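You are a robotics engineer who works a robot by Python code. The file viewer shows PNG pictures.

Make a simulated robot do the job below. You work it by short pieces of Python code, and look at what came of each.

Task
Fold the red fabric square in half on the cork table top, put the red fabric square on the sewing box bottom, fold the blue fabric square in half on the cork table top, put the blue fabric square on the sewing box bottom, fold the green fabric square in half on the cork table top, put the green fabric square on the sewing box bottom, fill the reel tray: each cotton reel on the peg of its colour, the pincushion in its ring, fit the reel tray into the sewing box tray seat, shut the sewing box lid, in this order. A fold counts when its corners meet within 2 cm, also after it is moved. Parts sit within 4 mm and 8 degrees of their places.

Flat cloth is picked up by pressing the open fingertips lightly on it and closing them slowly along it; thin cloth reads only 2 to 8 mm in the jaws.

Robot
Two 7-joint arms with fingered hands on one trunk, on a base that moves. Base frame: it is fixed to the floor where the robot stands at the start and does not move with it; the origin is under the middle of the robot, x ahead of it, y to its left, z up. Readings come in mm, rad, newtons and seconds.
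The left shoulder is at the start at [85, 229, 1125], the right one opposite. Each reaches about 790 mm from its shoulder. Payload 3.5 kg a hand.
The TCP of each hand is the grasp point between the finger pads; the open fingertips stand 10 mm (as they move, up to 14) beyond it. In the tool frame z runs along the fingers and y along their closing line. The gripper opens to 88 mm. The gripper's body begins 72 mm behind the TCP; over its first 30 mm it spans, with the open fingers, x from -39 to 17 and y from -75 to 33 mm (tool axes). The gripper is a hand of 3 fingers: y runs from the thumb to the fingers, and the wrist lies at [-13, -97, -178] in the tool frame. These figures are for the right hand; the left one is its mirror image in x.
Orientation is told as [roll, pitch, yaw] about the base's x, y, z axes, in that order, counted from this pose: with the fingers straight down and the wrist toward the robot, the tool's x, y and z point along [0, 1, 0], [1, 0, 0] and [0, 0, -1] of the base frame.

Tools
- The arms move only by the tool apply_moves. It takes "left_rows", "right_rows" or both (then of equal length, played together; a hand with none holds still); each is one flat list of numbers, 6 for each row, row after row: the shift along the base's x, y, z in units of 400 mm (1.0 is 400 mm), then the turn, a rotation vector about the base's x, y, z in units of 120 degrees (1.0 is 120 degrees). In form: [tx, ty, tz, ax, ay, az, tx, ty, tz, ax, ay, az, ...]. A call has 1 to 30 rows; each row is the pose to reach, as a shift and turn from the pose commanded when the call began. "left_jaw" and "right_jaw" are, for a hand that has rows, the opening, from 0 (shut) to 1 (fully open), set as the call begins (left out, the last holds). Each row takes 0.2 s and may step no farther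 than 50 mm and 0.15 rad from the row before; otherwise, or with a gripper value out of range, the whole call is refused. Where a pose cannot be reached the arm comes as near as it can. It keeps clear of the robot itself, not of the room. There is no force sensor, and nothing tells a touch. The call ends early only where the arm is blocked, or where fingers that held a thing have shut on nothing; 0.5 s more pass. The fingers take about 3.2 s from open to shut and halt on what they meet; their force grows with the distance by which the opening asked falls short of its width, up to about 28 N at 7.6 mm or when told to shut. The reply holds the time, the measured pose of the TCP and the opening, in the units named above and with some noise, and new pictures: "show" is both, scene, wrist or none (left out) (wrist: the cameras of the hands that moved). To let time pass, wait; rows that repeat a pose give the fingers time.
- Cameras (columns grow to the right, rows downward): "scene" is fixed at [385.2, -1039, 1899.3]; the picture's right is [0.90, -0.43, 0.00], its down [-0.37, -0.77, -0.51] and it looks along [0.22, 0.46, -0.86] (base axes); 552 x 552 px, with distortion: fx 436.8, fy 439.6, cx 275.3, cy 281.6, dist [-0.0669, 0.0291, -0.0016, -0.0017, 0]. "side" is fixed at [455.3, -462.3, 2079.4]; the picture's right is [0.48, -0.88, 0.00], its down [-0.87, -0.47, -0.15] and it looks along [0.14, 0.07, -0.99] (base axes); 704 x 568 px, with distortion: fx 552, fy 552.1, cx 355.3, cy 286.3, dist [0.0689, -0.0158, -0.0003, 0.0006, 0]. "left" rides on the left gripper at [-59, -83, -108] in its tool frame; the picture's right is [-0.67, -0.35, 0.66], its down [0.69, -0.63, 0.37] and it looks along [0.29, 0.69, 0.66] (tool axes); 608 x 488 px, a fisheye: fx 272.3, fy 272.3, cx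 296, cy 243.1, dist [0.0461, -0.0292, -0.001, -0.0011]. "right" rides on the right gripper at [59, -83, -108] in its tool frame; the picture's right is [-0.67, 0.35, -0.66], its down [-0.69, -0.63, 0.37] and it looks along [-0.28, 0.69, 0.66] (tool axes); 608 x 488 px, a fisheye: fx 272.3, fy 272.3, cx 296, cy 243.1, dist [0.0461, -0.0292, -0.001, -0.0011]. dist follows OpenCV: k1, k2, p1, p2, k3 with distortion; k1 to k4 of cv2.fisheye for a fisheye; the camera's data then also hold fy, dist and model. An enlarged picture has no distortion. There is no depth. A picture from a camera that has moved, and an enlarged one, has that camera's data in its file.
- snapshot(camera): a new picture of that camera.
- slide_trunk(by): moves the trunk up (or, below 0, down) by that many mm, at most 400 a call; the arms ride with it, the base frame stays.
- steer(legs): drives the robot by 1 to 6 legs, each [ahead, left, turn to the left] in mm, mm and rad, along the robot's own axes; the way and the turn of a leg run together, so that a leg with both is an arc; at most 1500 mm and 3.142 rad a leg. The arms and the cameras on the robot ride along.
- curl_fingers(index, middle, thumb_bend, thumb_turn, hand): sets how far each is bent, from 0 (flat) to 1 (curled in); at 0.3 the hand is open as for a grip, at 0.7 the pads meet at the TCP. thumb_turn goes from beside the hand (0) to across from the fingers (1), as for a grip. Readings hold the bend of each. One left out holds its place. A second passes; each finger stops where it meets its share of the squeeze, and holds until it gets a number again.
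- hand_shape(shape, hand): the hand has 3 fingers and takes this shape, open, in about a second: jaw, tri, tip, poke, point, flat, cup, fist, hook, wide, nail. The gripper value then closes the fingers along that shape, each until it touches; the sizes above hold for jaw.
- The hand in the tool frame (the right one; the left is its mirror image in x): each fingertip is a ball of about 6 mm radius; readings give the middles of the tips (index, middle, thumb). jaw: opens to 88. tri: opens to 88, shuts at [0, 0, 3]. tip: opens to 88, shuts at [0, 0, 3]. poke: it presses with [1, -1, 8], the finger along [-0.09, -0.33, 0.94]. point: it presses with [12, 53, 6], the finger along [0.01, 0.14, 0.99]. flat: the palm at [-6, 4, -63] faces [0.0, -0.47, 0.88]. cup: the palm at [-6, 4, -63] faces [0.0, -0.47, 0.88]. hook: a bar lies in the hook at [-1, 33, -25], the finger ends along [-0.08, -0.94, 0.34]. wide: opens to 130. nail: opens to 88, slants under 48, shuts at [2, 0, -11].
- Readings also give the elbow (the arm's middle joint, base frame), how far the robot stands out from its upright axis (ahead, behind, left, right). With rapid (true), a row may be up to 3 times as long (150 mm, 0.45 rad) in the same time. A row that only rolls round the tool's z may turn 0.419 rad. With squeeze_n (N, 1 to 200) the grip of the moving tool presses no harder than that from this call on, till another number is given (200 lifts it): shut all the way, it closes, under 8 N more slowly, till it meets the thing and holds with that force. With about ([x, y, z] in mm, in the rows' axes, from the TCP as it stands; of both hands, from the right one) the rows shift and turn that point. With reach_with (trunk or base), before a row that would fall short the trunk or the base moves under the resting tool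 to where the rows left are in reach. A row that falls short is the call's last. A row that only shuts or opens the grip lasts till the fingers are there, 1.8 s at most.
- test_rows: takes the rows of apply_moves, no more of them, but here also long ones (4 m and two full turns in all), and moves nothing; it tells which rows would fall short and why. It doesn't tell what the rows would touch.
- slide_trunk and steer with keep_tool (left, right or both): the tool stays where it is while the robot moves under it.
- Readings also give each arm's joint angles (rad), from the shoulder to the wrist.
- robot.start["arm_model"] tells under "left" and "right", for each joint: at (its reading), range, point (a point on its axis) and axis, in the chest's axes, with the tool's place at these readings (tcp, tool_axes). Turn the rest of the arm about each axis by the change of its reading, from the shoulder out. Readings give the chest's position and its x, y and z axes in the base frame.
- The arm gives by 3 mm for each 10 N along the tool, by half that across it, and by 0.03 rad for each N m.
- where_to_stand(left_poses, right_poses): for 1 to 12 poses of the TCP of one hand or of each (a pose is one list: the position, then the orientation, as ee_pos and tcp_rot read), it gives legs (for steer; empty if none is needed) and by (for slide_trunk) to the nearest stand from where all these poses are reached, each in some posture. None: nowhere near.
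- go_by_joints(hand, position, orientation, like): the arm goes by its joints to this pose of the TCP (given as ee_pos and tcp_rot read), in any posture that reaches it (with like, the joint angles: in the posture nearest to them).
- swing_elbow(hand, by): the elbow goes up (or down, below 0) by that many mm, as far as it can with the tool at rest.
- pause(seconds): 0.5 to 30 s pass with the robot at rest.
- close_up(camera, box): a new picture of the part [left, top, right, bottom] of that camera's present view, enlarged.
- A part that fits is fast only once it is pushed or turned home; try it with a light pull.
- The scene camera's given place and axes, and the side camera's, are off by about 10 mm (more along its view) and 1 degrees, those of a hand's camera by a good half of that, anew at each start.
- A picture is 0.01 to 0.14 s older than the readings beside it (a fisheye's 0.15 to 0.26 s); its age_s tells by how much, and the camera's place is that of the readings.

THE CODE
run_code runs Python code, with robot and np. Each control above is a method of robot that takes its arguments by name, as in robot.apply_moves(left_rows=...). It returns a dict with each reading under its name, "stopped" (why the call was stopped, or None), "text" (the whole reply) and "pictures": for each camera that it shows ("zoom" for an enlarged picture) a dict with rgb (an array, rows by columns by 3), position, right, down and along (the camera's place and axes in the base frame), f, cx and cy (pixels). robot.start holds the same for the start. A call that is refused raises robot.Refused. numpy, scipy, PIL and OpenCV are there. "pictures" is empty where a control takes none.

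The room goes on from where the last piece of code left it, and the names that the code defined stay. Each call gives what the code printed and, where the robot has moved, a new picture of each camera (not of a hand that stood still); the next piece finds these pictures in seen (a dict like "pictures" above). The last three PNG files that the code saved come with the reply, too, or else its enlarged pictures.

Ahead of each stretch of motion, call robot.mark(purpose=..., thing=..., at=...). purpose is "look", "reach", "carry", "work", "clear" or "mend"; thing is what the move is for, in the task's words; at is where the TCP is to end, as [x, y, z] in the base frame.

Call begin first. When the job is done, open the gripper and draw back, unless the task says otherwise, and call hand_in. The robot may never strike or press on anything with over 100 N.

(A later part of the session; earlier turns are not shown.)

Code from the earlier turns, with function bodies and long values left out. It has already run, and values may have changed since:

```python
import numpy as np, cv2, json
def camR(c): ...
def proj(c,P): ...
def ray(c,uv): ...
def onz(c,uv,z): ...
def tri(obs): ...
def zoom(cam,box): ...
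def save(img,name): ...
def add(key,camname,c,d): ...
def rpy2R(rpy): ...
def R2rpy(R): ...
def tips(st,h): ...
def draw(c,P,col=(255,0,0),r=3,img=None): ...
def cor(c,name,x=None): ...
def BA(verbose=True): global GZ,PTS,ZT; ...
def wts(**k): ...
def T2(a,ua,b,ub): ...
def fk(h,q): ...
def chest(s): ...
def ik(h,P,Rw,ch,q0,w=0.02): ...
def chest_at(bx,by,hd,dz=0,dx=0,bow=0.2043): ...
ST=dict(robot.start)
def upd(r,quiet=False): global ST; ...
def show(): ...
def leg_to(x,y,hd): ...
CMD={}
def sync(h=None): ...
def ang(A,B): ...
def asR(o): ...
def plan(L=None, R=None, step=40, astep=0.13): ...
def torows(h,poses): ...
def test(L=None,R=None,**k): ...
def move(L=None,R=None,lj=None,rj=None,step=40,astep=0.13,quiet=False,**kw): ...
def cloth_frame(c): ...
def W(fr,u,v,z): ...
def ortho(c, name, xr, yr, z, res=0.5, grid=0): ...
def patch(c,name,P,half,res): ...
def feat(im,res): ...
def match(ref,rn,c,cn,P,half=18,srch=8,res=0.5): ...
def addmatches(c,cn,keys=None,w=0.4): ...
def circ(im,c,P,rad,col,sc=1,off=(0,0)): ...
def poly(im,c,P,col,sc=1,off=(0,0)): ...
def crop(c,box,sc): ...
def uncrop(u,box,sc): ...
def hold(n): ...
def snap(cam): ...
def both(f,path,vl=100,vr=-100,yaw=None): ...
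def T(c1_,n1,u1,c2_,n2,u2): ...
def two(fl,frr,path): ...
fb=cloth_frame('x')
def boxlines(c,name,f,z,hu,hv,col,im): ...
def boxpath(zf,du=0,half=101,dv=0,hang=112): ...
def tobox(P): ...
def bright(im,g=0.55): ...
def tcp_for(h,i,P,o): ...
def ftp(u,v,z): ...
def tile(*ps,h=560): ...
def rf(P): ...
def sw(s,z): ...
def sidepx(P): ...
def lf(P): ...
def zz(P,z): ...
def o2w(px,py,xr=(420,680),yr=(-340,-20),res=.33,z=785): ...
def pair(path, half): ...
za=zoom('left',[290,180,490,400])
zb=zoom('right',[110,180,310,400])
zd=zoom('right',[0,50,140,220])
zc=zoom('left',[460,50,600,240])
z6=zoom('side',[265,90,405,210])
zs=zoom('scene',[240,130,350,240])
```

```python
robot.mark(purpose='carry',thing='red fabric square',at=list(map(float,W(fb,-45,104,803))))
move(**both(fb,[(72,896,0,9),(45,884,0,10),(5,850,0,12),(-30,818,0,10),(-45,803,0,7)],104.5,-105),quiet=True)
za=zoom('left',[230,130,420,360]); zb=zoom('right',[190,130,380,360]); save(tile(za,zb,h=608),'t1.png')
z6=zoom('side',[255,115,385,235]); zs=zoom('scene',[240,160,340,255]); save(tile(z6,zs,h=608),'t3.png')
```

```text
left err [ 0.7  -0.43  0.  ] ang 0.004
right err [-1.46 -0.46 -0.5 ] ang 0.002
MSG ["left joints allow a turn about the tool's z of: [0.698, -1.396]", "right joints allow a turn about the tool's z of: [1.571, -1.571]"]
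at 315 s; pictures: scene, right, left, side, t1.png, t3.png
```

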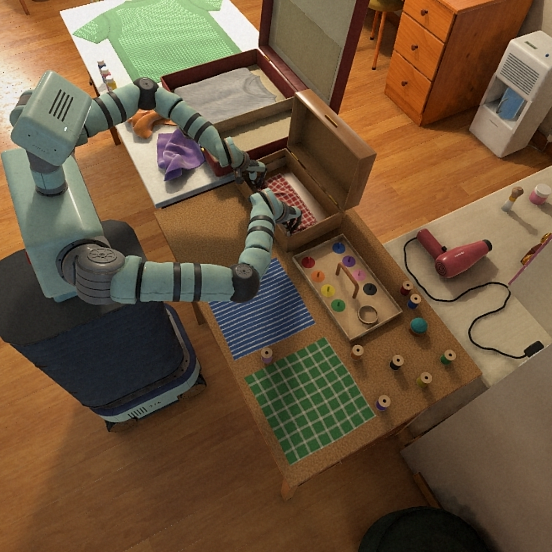

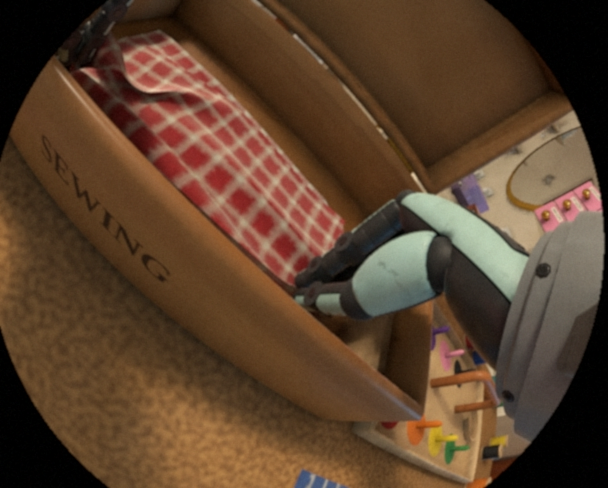

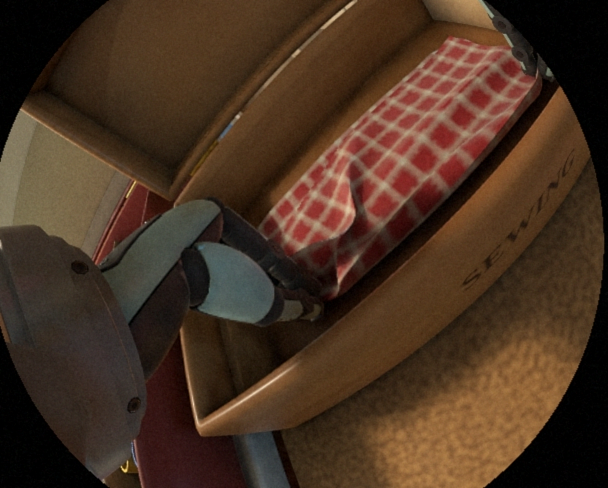

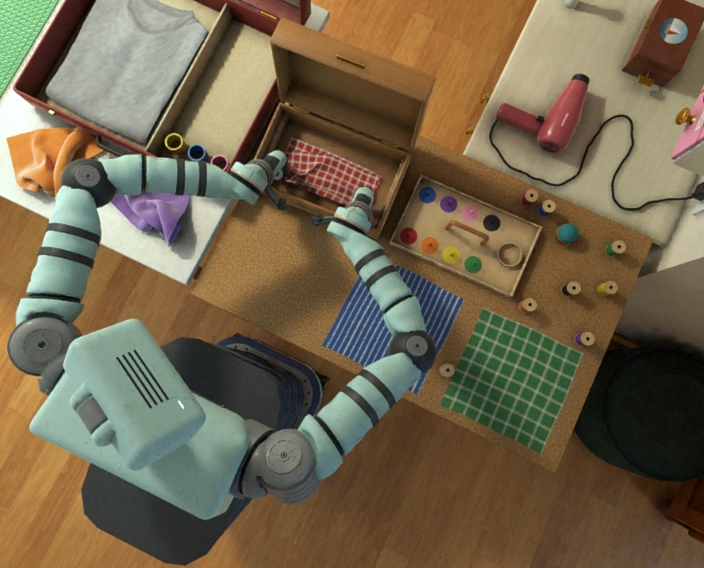

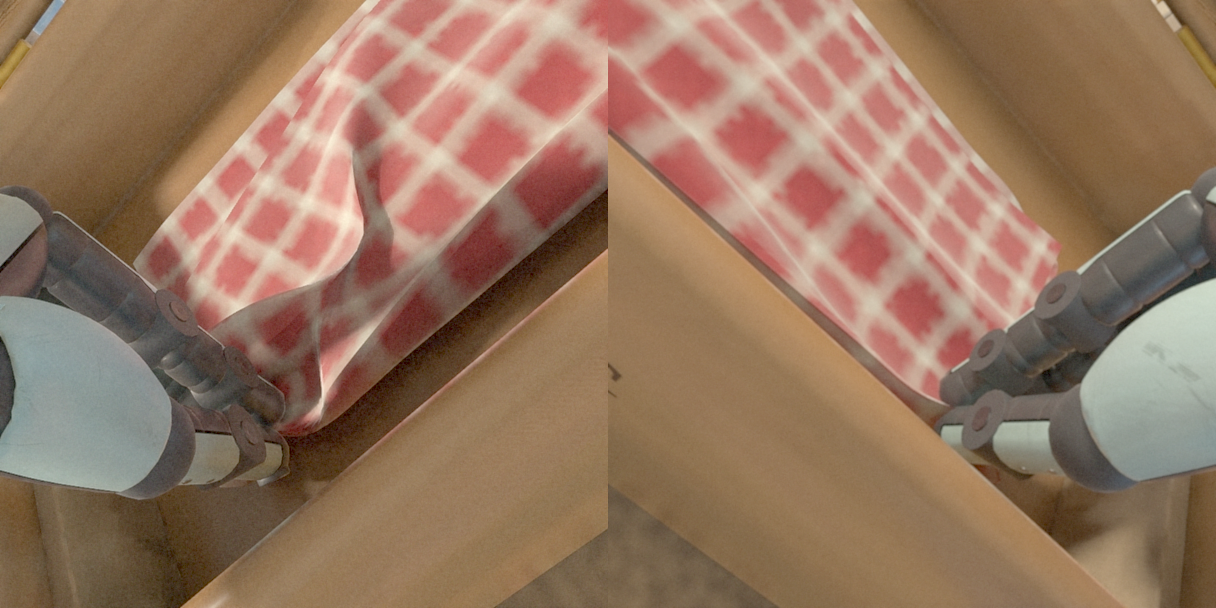

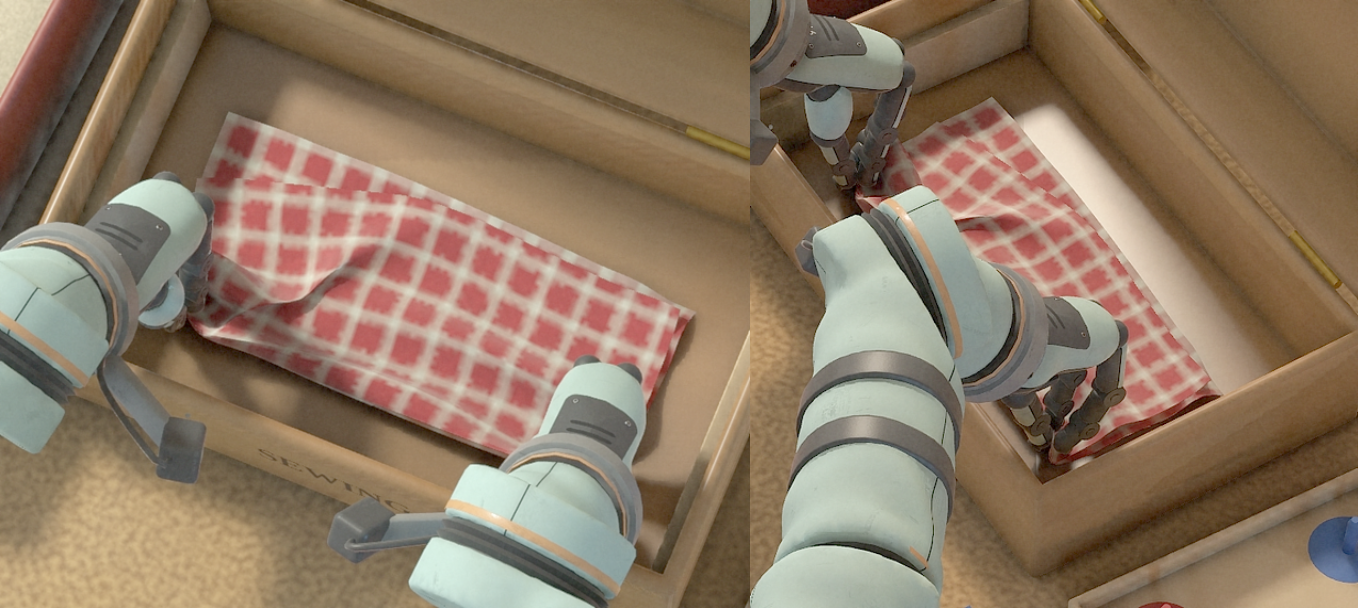

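```python
move(**both(fb,[(-46,798,0,3)],104.5,-105),quiet=True)
robot.mark(purpose='clear',thing='red fabric square',at=list(map(float,W(fb,-10,104,870))))
move(**both(fb,[(-45,799,0,.4),(-45,830,0,8),(-10,872,-.05,16)],104.5,-105),lj=.22,rj=.22,quiet=True)
za=zoom('left',[270,200,470,440]); zb=zoom('right',[150,200,350,440]); save(tile(za,zb,h=608),'t1.png')
z6=zoom('side',[255,115,385,235]); zs=zoom('scene',[240,160,340,255]); save(tile(z6,zs,h=608),'t3.png')
zd=zoom('right',[0,70,140,240]); zc=zoom('left',[460,60,600,240]); save(tile(zd,zc,h=608),'t2.png')
```

```text
left err [ 0.3  -0.23  0.1 ] ang 0.004
right err [-1.67 -0.66 -0.1 ] ang 0.001
MSG ["left joints allow a turn about the tool's z of: [0.698, -1.396]", "right joints allow a turn about the tool's z of: [1.571, -1.571]"]
left err [ 0.48 -0.09 -0.2 ] ang 0.003
right err [ 0.41 -0.43 -0.5 ] ang 0.006
MSG ["left joints allow a turn about the tool's z of: [1.571, -1.396]", "right joints allow a turn about the tool's z of: [1.396, -1.396]"]
at 320 s; pictures: scene, right, left, side, t1.png, t3.png, t2.png
```

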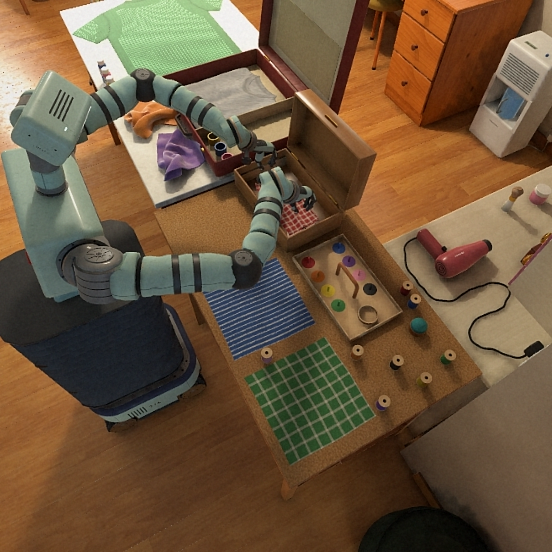

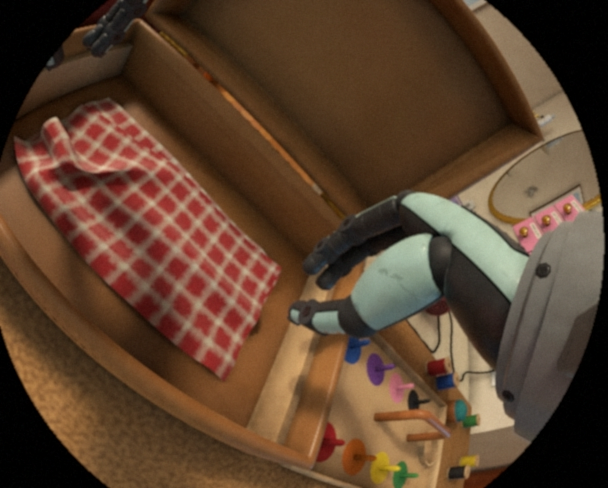

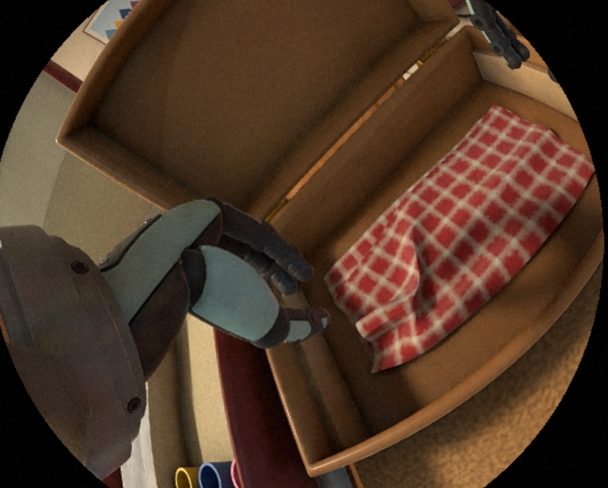

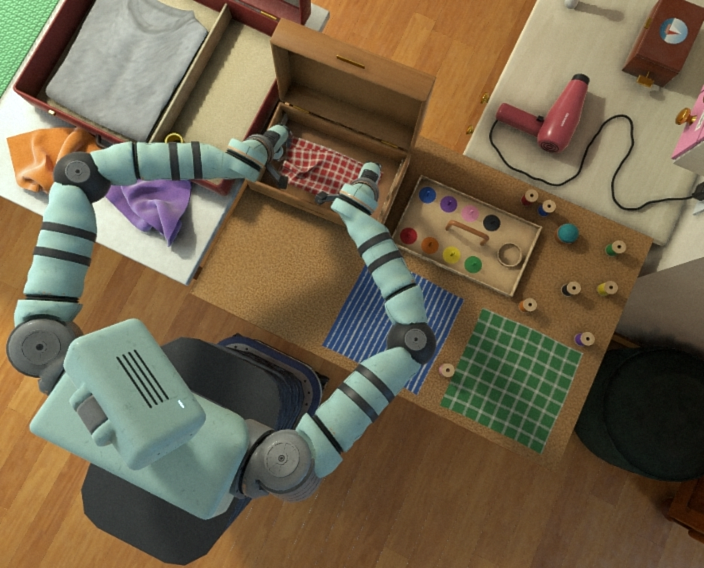

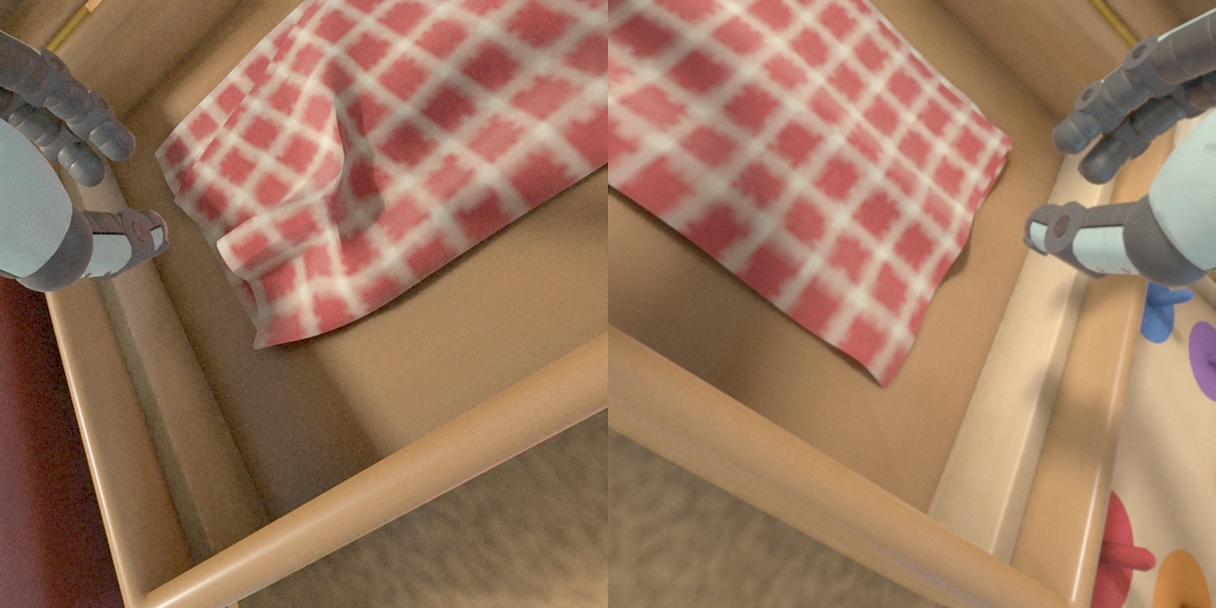

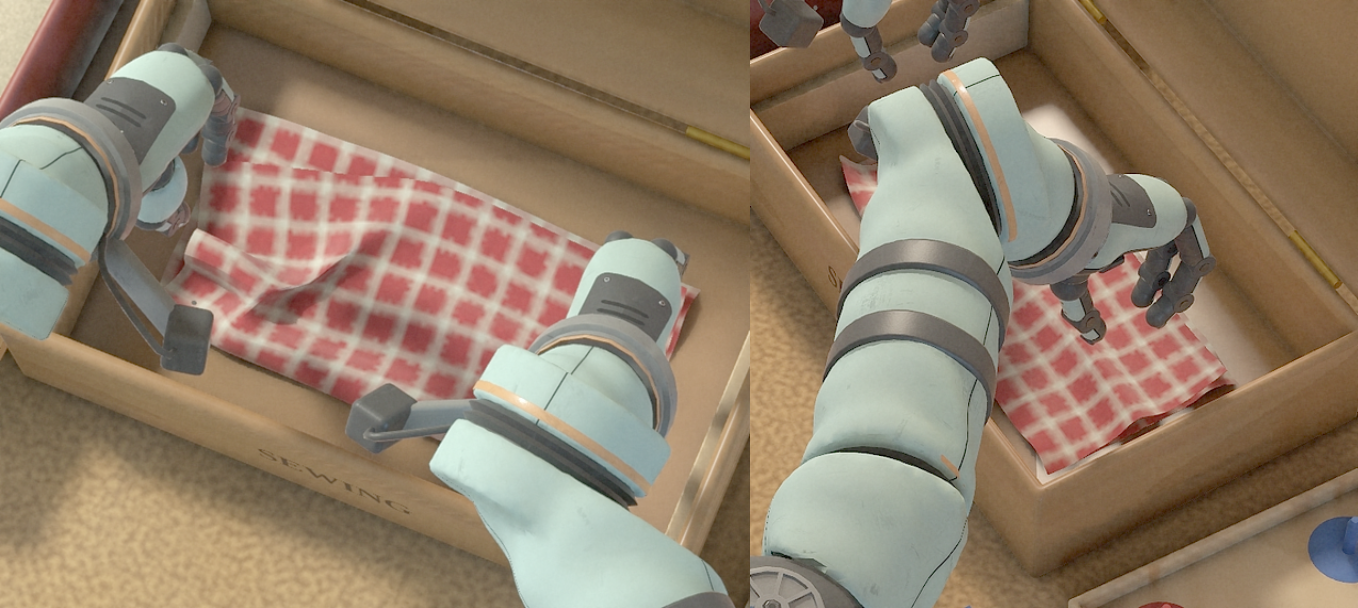

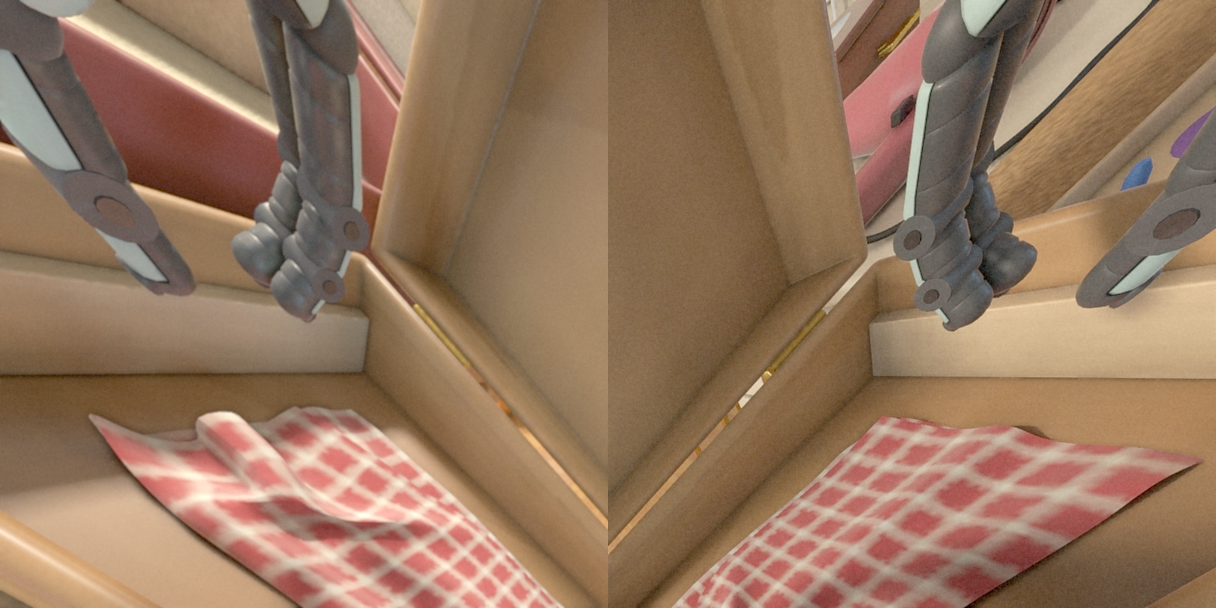

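```python
def orthoF(c,name,fr,ur,vr,z,res=0.4,grid=20):
    us=np.arange(ur[1],ur[0],-res); vs=np.arange(vr[1],vr[0],-res)
    Uu,Vv=np.meshgrid(us,vs,indexing='ij'); cc=cor(c,name); c0,t=fr
    P=np.c_[c0[0]+Uu.ravel()*np.cos(t)-Vv.ravel()*np.sin(t),c0[1]+Uu.ravel()*np.sin(t)+Vv.ravel()*np.cos(t),np.full(Uu.size,z)]
    uv=proj(cc,P).astype(np.float32); uv[((P-cc['position'])@camR(cc)[2])<0]=-10
    im=cv2.remap(np.ascontiguousarray(bright(c['rgb']).astype(np.uint8)),uv[:,0].reshape(Uu.shape),uv[:,1].reshape(Uu.shape),cv2.INTER_CUBIC)
    if grid:
        for x in np.arange(np.ceil(ur[0]/grid)*grid,ur[1],grid):
            r=int(round((ur[1]-x)/res)); cv2.putText(im,str(int(x)),(2,r+4),0,0.38,(255,255,0),1)
            for y_ in np.arange(np.ceil(vr[0]/grid)*grid,vr[1],grid): cv2.drawMarker(im,(int(round((vr[1]-y_)/res)),r),(0,255,255),cv2.MARKER_CROSS,5,1)
        for y_ in np.arange(np.ceil(vr[0]/grid)*grid,vr[1],grid):
            q=int(round((vr[1]-y_)/res)); cv2.putText(im,str(int(y_)),(q-14,12),0,0.38,(255,255,0),1)
    return im
save(orthoF(za,'left',fb,(-80,80),(20,160),786,0.25),'o1.png'); save(orthoF(z6,'side',fb,(-100,100),(-160,160),786,0.33),'o2.png')
for n,a_,b_ in [('foldend',(255,349),(89,414)),('Acorner',(155,153),(352,410)),('hump',(218,243),(200,417))]:
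    f_=tri([(cor(za,'left'),a_),(cor(zd,'right'),b_)]); print(n,f_[1],tobox(f_[0]))
```

```text
foldend [0.75 0.75] [-46.97 119.85 799.54]
Acorner [0.74 0.74] [ 61.94 123.5  784.59]
hump [4.79 4.79] [-18.84 107.51 810.04]
at 320 s; pictures: o1.png, o2.png
```

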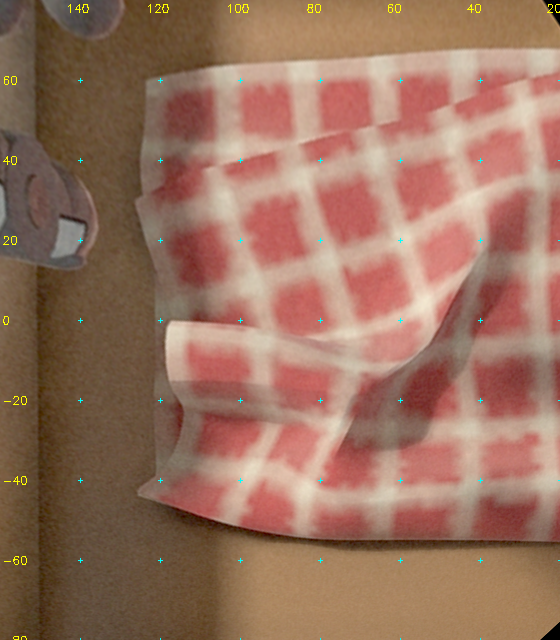

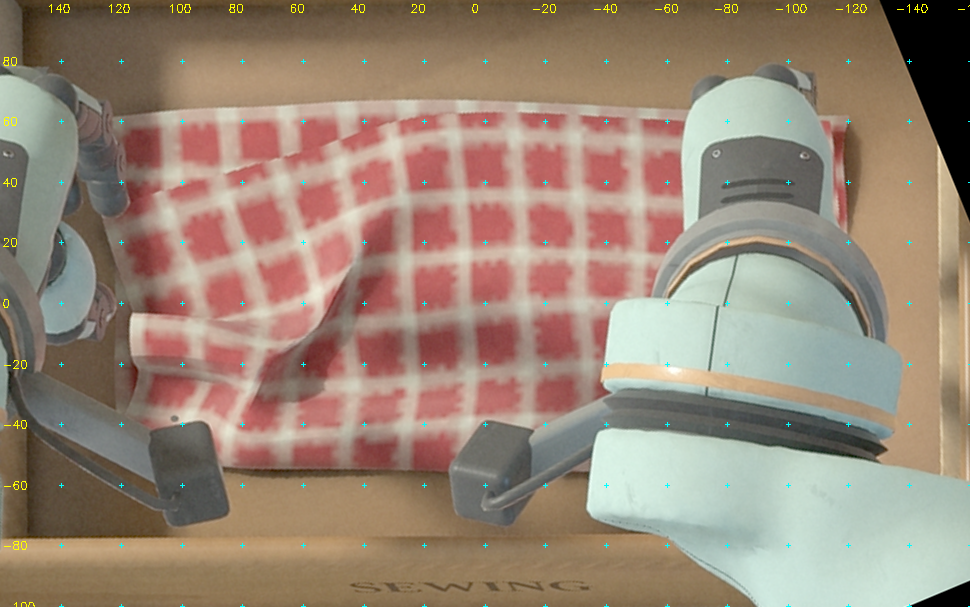

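```python
o=[0,-.022,fb[1]]
robot.mark(purpose='mend',thing='red fabric square',at=list(map(float,W(fb,-7,102,795))))
move(L=[(W(fb,-7,102,830),o,8),(W(fb,-7,102,800),o,8),(W(fb,-7,102,794.3),o,3)],lj=.67,quiet=True)
print([tobox(p).round(1) for p in tips(ST,'left')])
zd=zoom('right',[0,90,120,220]); za=zoom('left',[240,200,400,400]); save(tile(zd,za,h=608),'t2.png')
```

```text
left err [ 0.34 -0.1   2.5 ] ang 0.003
MSG ["left joints allow a turn about the tool's z of: [0.524, -1.047]"]
[array([ 27.8,  96.6, 794.1]), array([ 29.9, 111.1, 795.3]), array([-43.9, 102.1, 793.1])]
at 322 s; pictures: scene, left, side, t2.png
```

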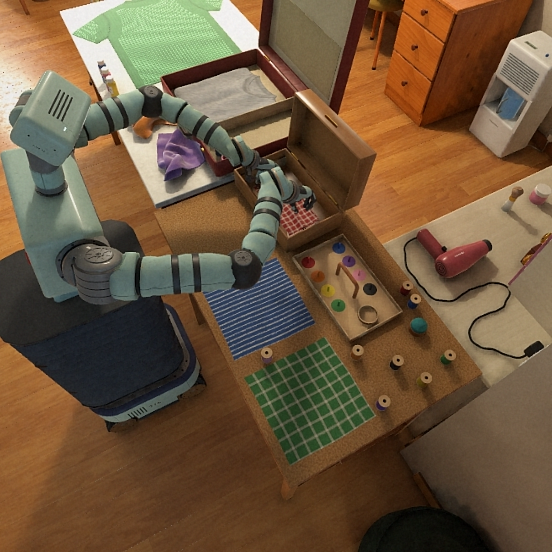

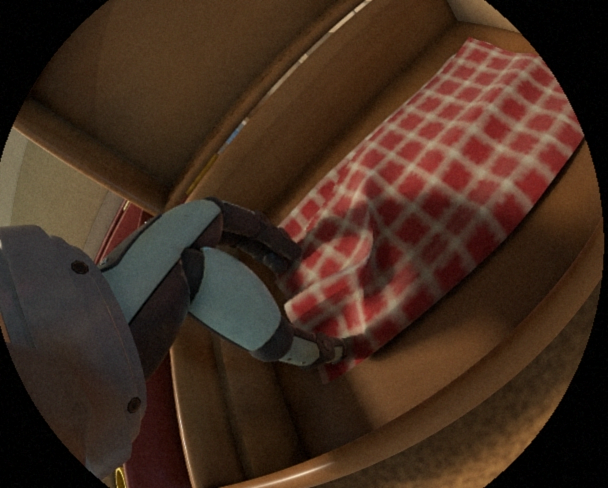

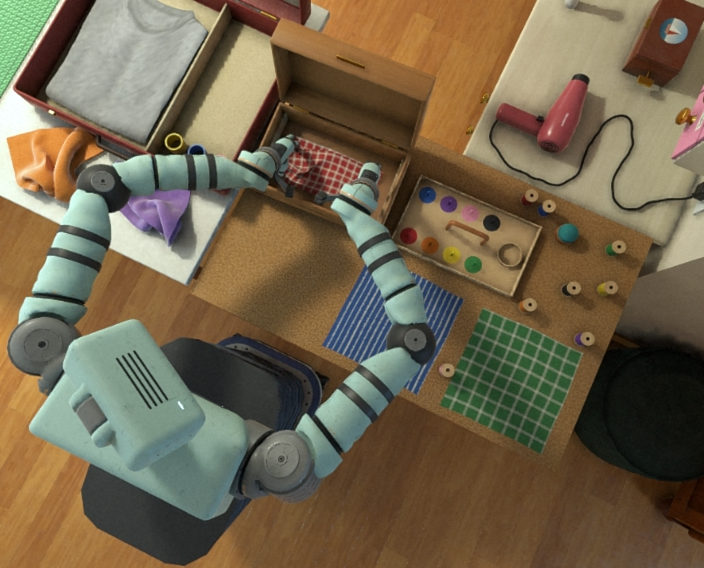

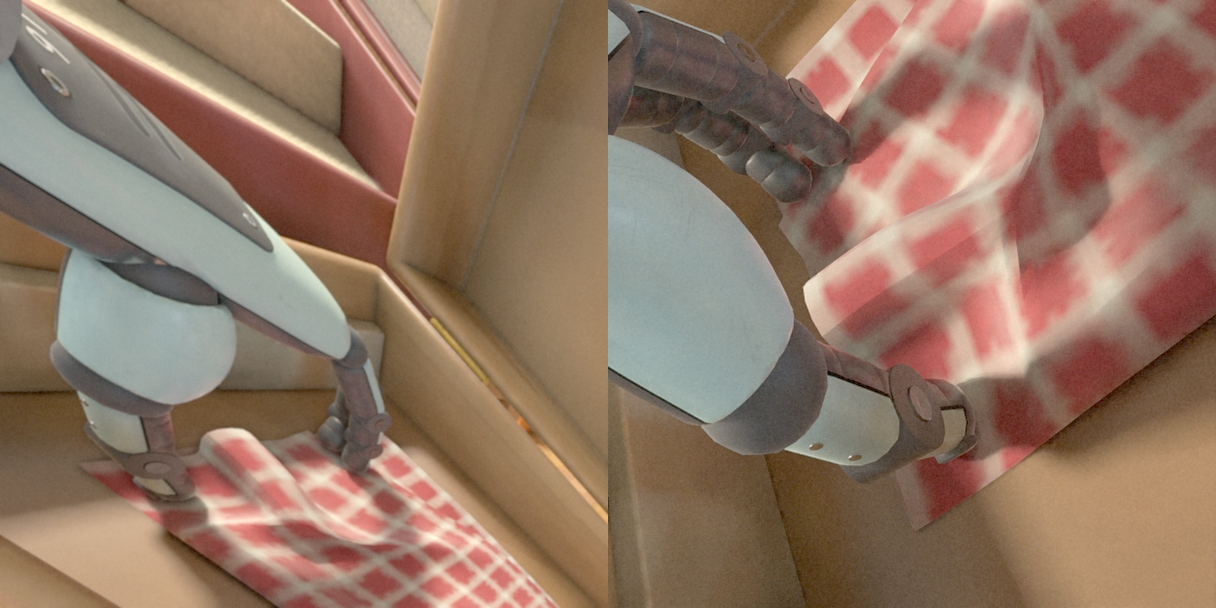

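```python
o=[0,.012,fb[1]]
move(L=[(W(fb,-6.5,102,794.5),o,3)],quiet=True)
print([tobox(p).round(1) for p in tips(ST,'left')])
move(L=[(W(fb,6.5,102,793.2),o,2.7)]+hold(2),lj=1.0,quiet=True)
print([tobox(p).round(1) for p in tips(ST,'left')])
zd=zoom('right',[0,90,120,220]); za=zoom('left',[230,190,400,410]); save(tile(zd,za,h=608),'t2.png')
```

```text
left err [ 0.84 -0.25  2.  ] ang 0.007
MSG ["left joints allow a turn about the tool's z of: [1.396, -1.047]"]
[array([ 28.7,  96.5, 792.8]), array([ 29.4, 111.2, 793.4]), array([-42.4, 101.1, 794.1])]
left err [ 1.11 -0.24  2.3 ] ang 0.012
MSG ["left joints allow a turn about the tool's z of: [1.222, -0.873]"]
[array([ 55.5,  96.7, 792.1]), array([ 60.5, 110.4, 792.9]), array([-42.7, 101. , 794.4])]
at 325 s; pictures: scene, left, side, t2.png
```

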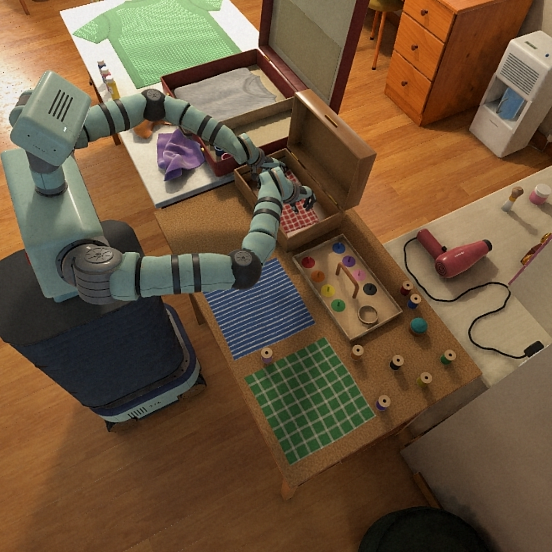

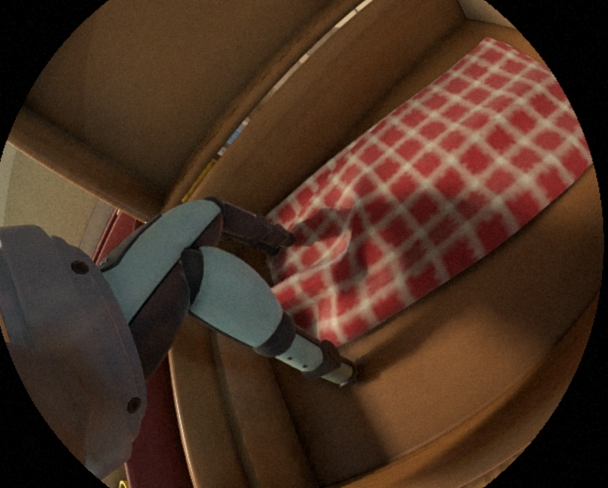

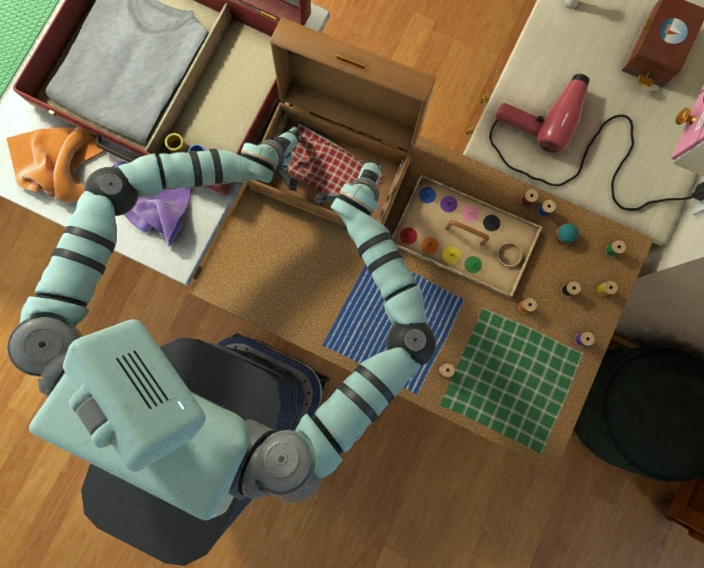

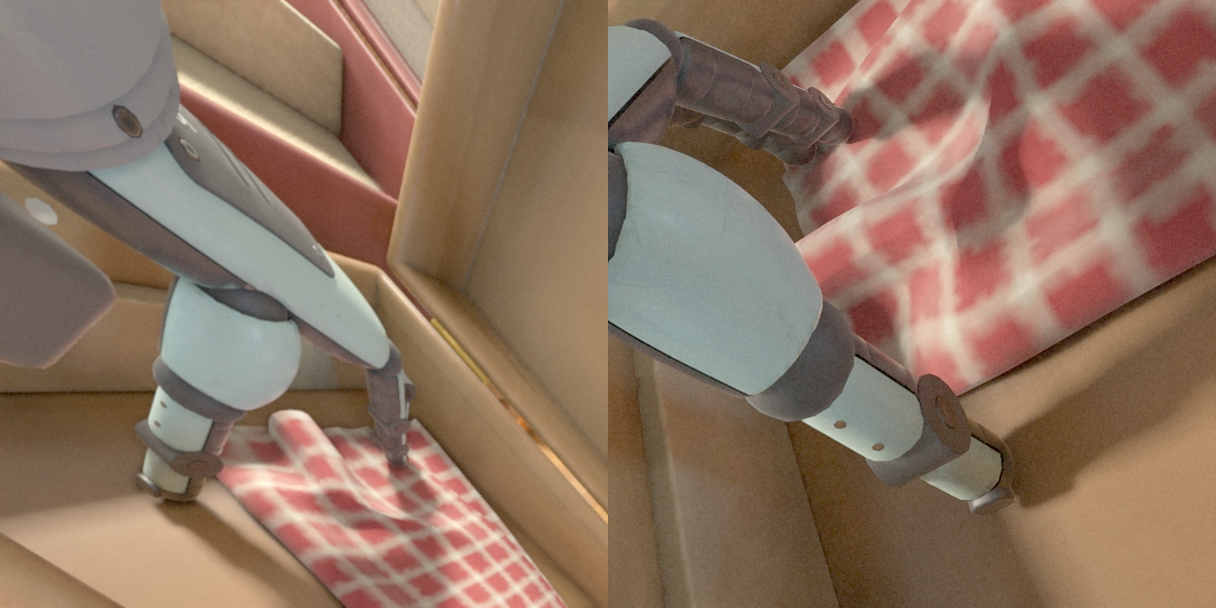

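```python
def tcpf(u,v,z,p,yf,zf=3.5):
    return (W(fb,u,v,z)-rpy2R([0,p,fb[1]])@np.array([2,yf,zf]),[0,p,fb[1]])
move(L=[(*tcpf(58,103.5,791.2,.16,50,2.8),3)],quiet=True)
move(L=[(*tcpf(27,103.5,791.2,.16,35.5,4),6)]+hold(1),lj=.67,squeeze_n=20,quiet=True)
print([tobox(p).round(1) for p in tips(ST,'left')])
zd=zoom('right',[0,90,120,220]); za=zoom('left',[230,190,400,410]); save(tile(zd,za,h=608),'t1.png')
move(L=[(*tcpf(27,103.5,791,.05,35.5,4),3),(*tcpf(27,103.5,789.5,-.008,35.5,4),3)],quiet=True)
print([tobox(p).round(1) for p in tips(ST,'left')],tobox(CMD['left'][0]))
zd=zoom('right',[0,90,120,220]); za=zoom('left',[230,190,400,410]); save(tile(zd,za,h=608),'t2.png')
```

```text
left err [ 1.89 -0.1   2.27] ang 0.006
MSG ["left joints allow a turn about the tool's z of: [0.873, -0.698]"]
left err [0.6  0.53 1.3 ] ang 0.003
MSG ["left joints allow a turn about the tool's z of: [1.047, -0.873]"]
[array([ 27.4,  97.5, 793.9]), array([ 28.4, 111.3, 793.4]), array([-41.8, 102.7, 804.9])]
left err [ 0.72 -0.46  2.98] ang 0.003
MSG ["left joints allow a turn about the tool's z of: [0.524, -1.047]"]
[array([ 27.2,  96.6, 793.7]), array([ 27.2, 111.4, 793.6]), array([-43.9, 101.2, 793.2])] [ -8.53 101.5  793.22]
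at 329 s; pictures: scene, left, side, t1.png, t2.png
```

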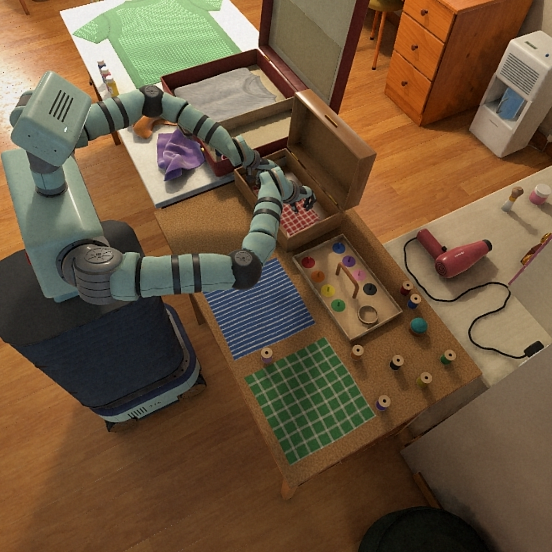

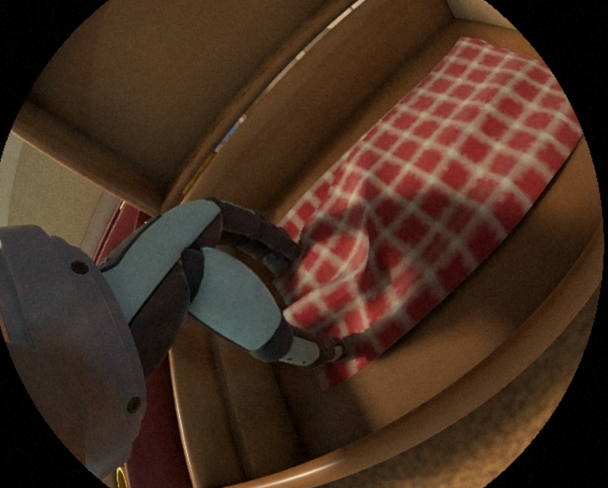

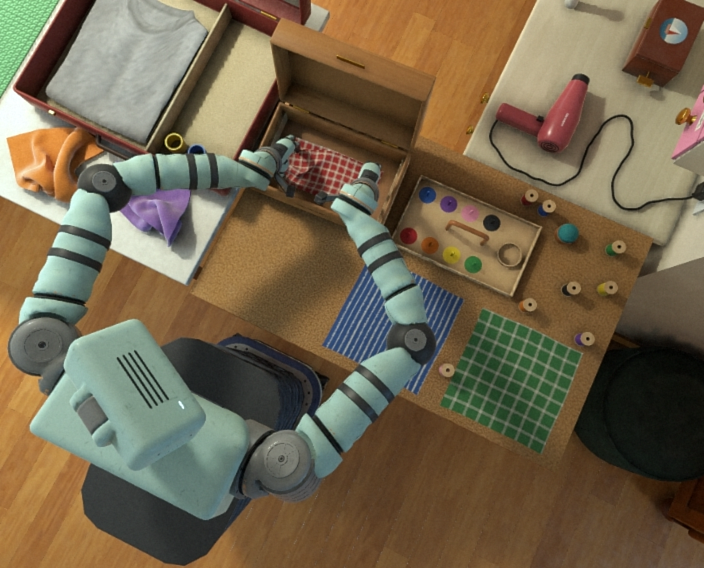

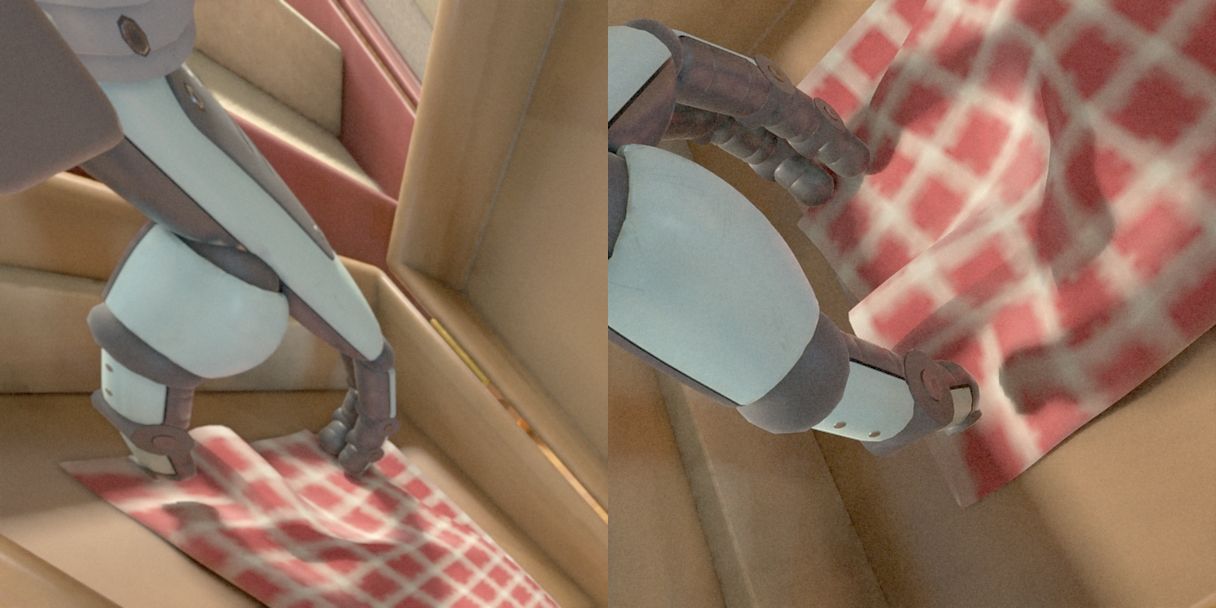

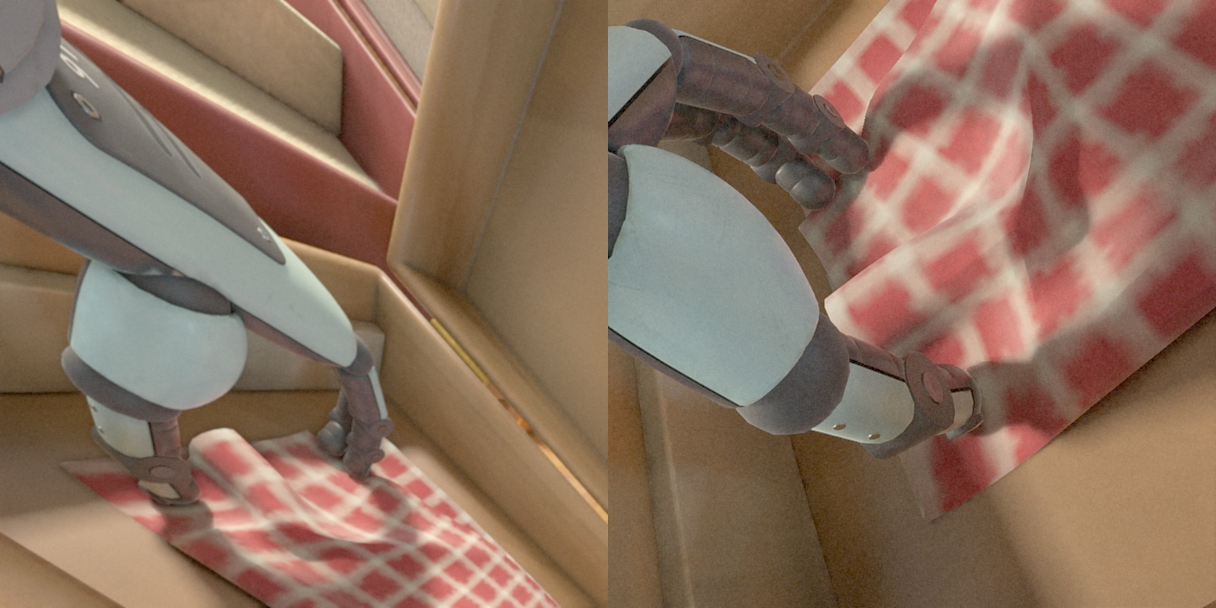

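```python
move(L=[(W(fb,-1.5,101.5,792.6),[0,-.012,fb[1]],2.4)]+hold(1),lj=.83,quiet=True)
print([tobox(p).round(1) for p in tips(ST,'left')])
zd=zoom('right',[0,90,120,220]); za=zoom('left',[230,190,400,410]); save(tile(zd,za,h=608),'t2.png')
```

```text
left err [-0.38 -0.65  4.  ] ang 0.006
MSG ["left joints allow a turn about the tool's z of: [0.524, -1.047]"]
[array([ 32.1,  96.5, 793.5]), array([ 38.4, 109.9, 793.6]), array([-40.5, 101.7, 791.9])]
at 330 s; pictures: scene, left, side, t2.png
```

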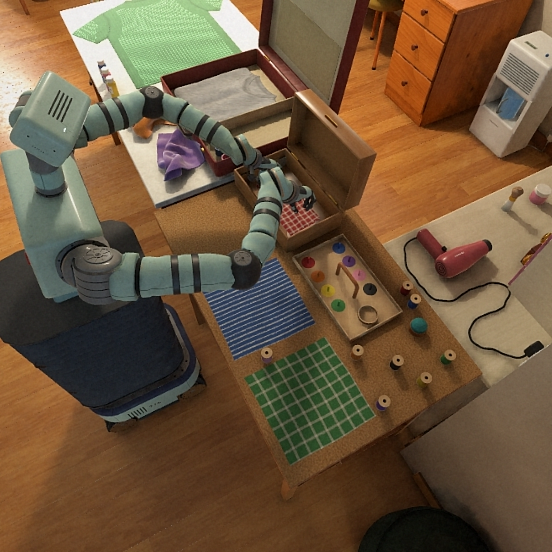

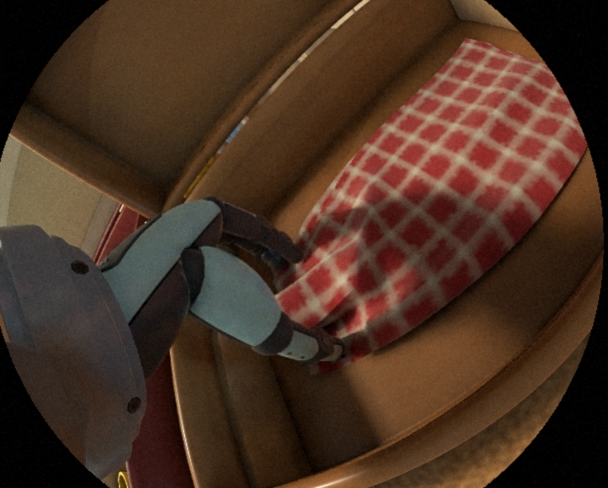

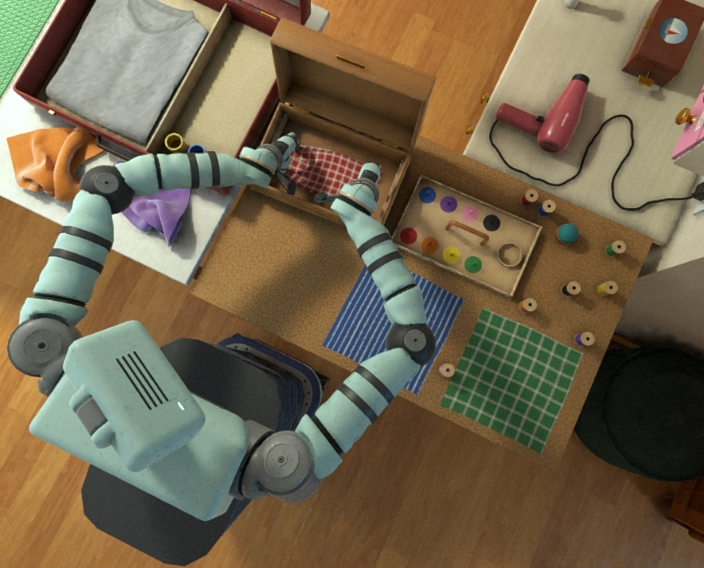

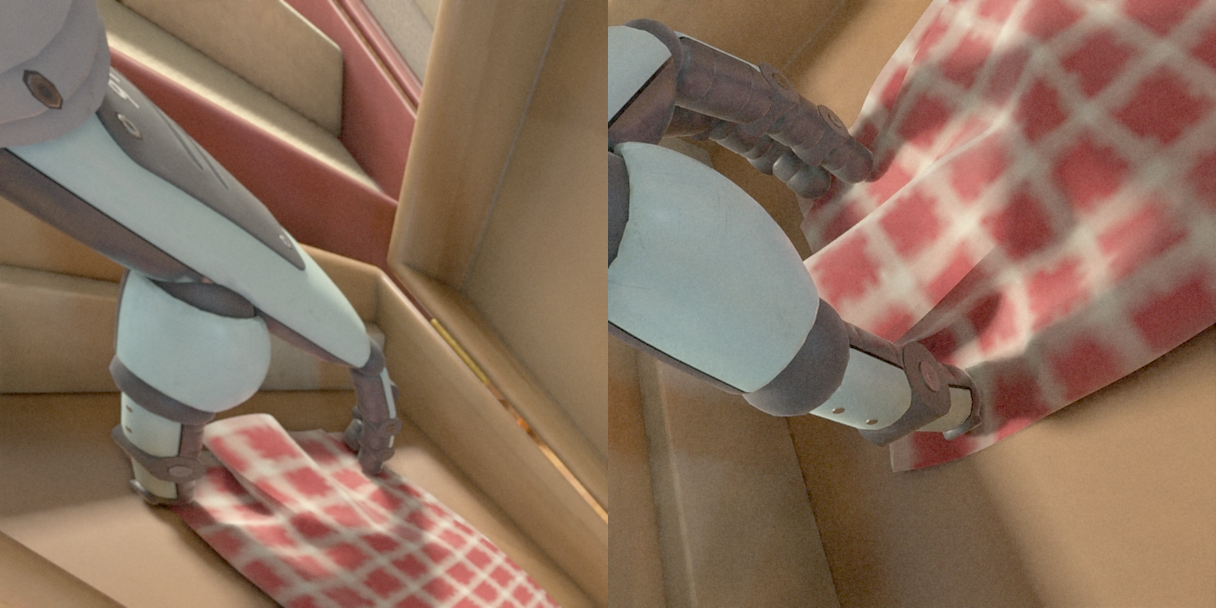

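```python
move(L=[(W(fb,-2,101.5,815),[0,-.012,fb[1]],7),(W(fb,-10,104,872),[0,-.05,fb[1]],16)],squeeze_n=7,quiet=True)
za=zoom('left',[270,200,470,440]); z6=zoom('side',[255,115,385,235]); zd=zoom('right',[0,70,140,240])
save(tile(za,zd,h=608),'t1.png'); save(orthoF(z6,'side',fb,(-100,100),(-160,160),786,0.33),'o2.png')
```

```text
STOPPED: stopped in row 4 (left hand): the held thing left the tool; the commanded pose is now the measured one
t: 331.4
left_ee_pos: [820.2, -78.8, 812.6]
left_tcp_rot: [-0.002, -0.012, 0.101]
left_opening: 69.5
left_shape: jaw
left_bend: [0.38, 0.38, 0.4, 0.99]
left_fingertips: [[-5.1, 41.1, 3.2], [8.9, 40.3, 3.3], [-0.3, -41.1, 2.3]]
left_joint angles: [1.637, 0.661, -1.609, 1.262, 1.267, -1.093, 1.618]
left_elbow: [522.0, 113.0, 1090.0]
right_ee_pos: [832.7, -285.2, 871.9]
right_tcp_rot: [0.004, -0.045, 0.099]
right_opening: 19.8
right_shape: jaw
right_bend: [0.61, 0.61, 0.61, 1.0]
right_fingertips: [[5.7, 16.0, 3.7], [-10.0, 16.2, 3.3], [0.1, -15.3, 1.6]]
right_joint angles: [1.489, 0.737, -1.201, 1.365, 1.232, -1.3, 1.393]
right_elbow: [540.0, -528.0, 1066.0]
left joints allow a turn about the tool's z of: [1.396, -1.047]
trunk travel left (down, up): [-179.0, 276.0]
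robot x, y, heading: [149.6, -207.0, 0.047]
stands out: [740.0, 260.0, 380.0, 400.0]
chest position: [185.7, -207.7, 1098.7]
chest axes: [[0.9778, 0.046, -0.2045], [-0.047, 0.9989, 0.0002], [0.2042, 0.0094, 0.9789]]
stopped in row 4 (left hand): the held thing left the tool; the commanded pose is now the measured one
left err [0. 0. 0.] ang 0.000
at 331 s; pictures: scene, left, side, t1.png, o2.png
```

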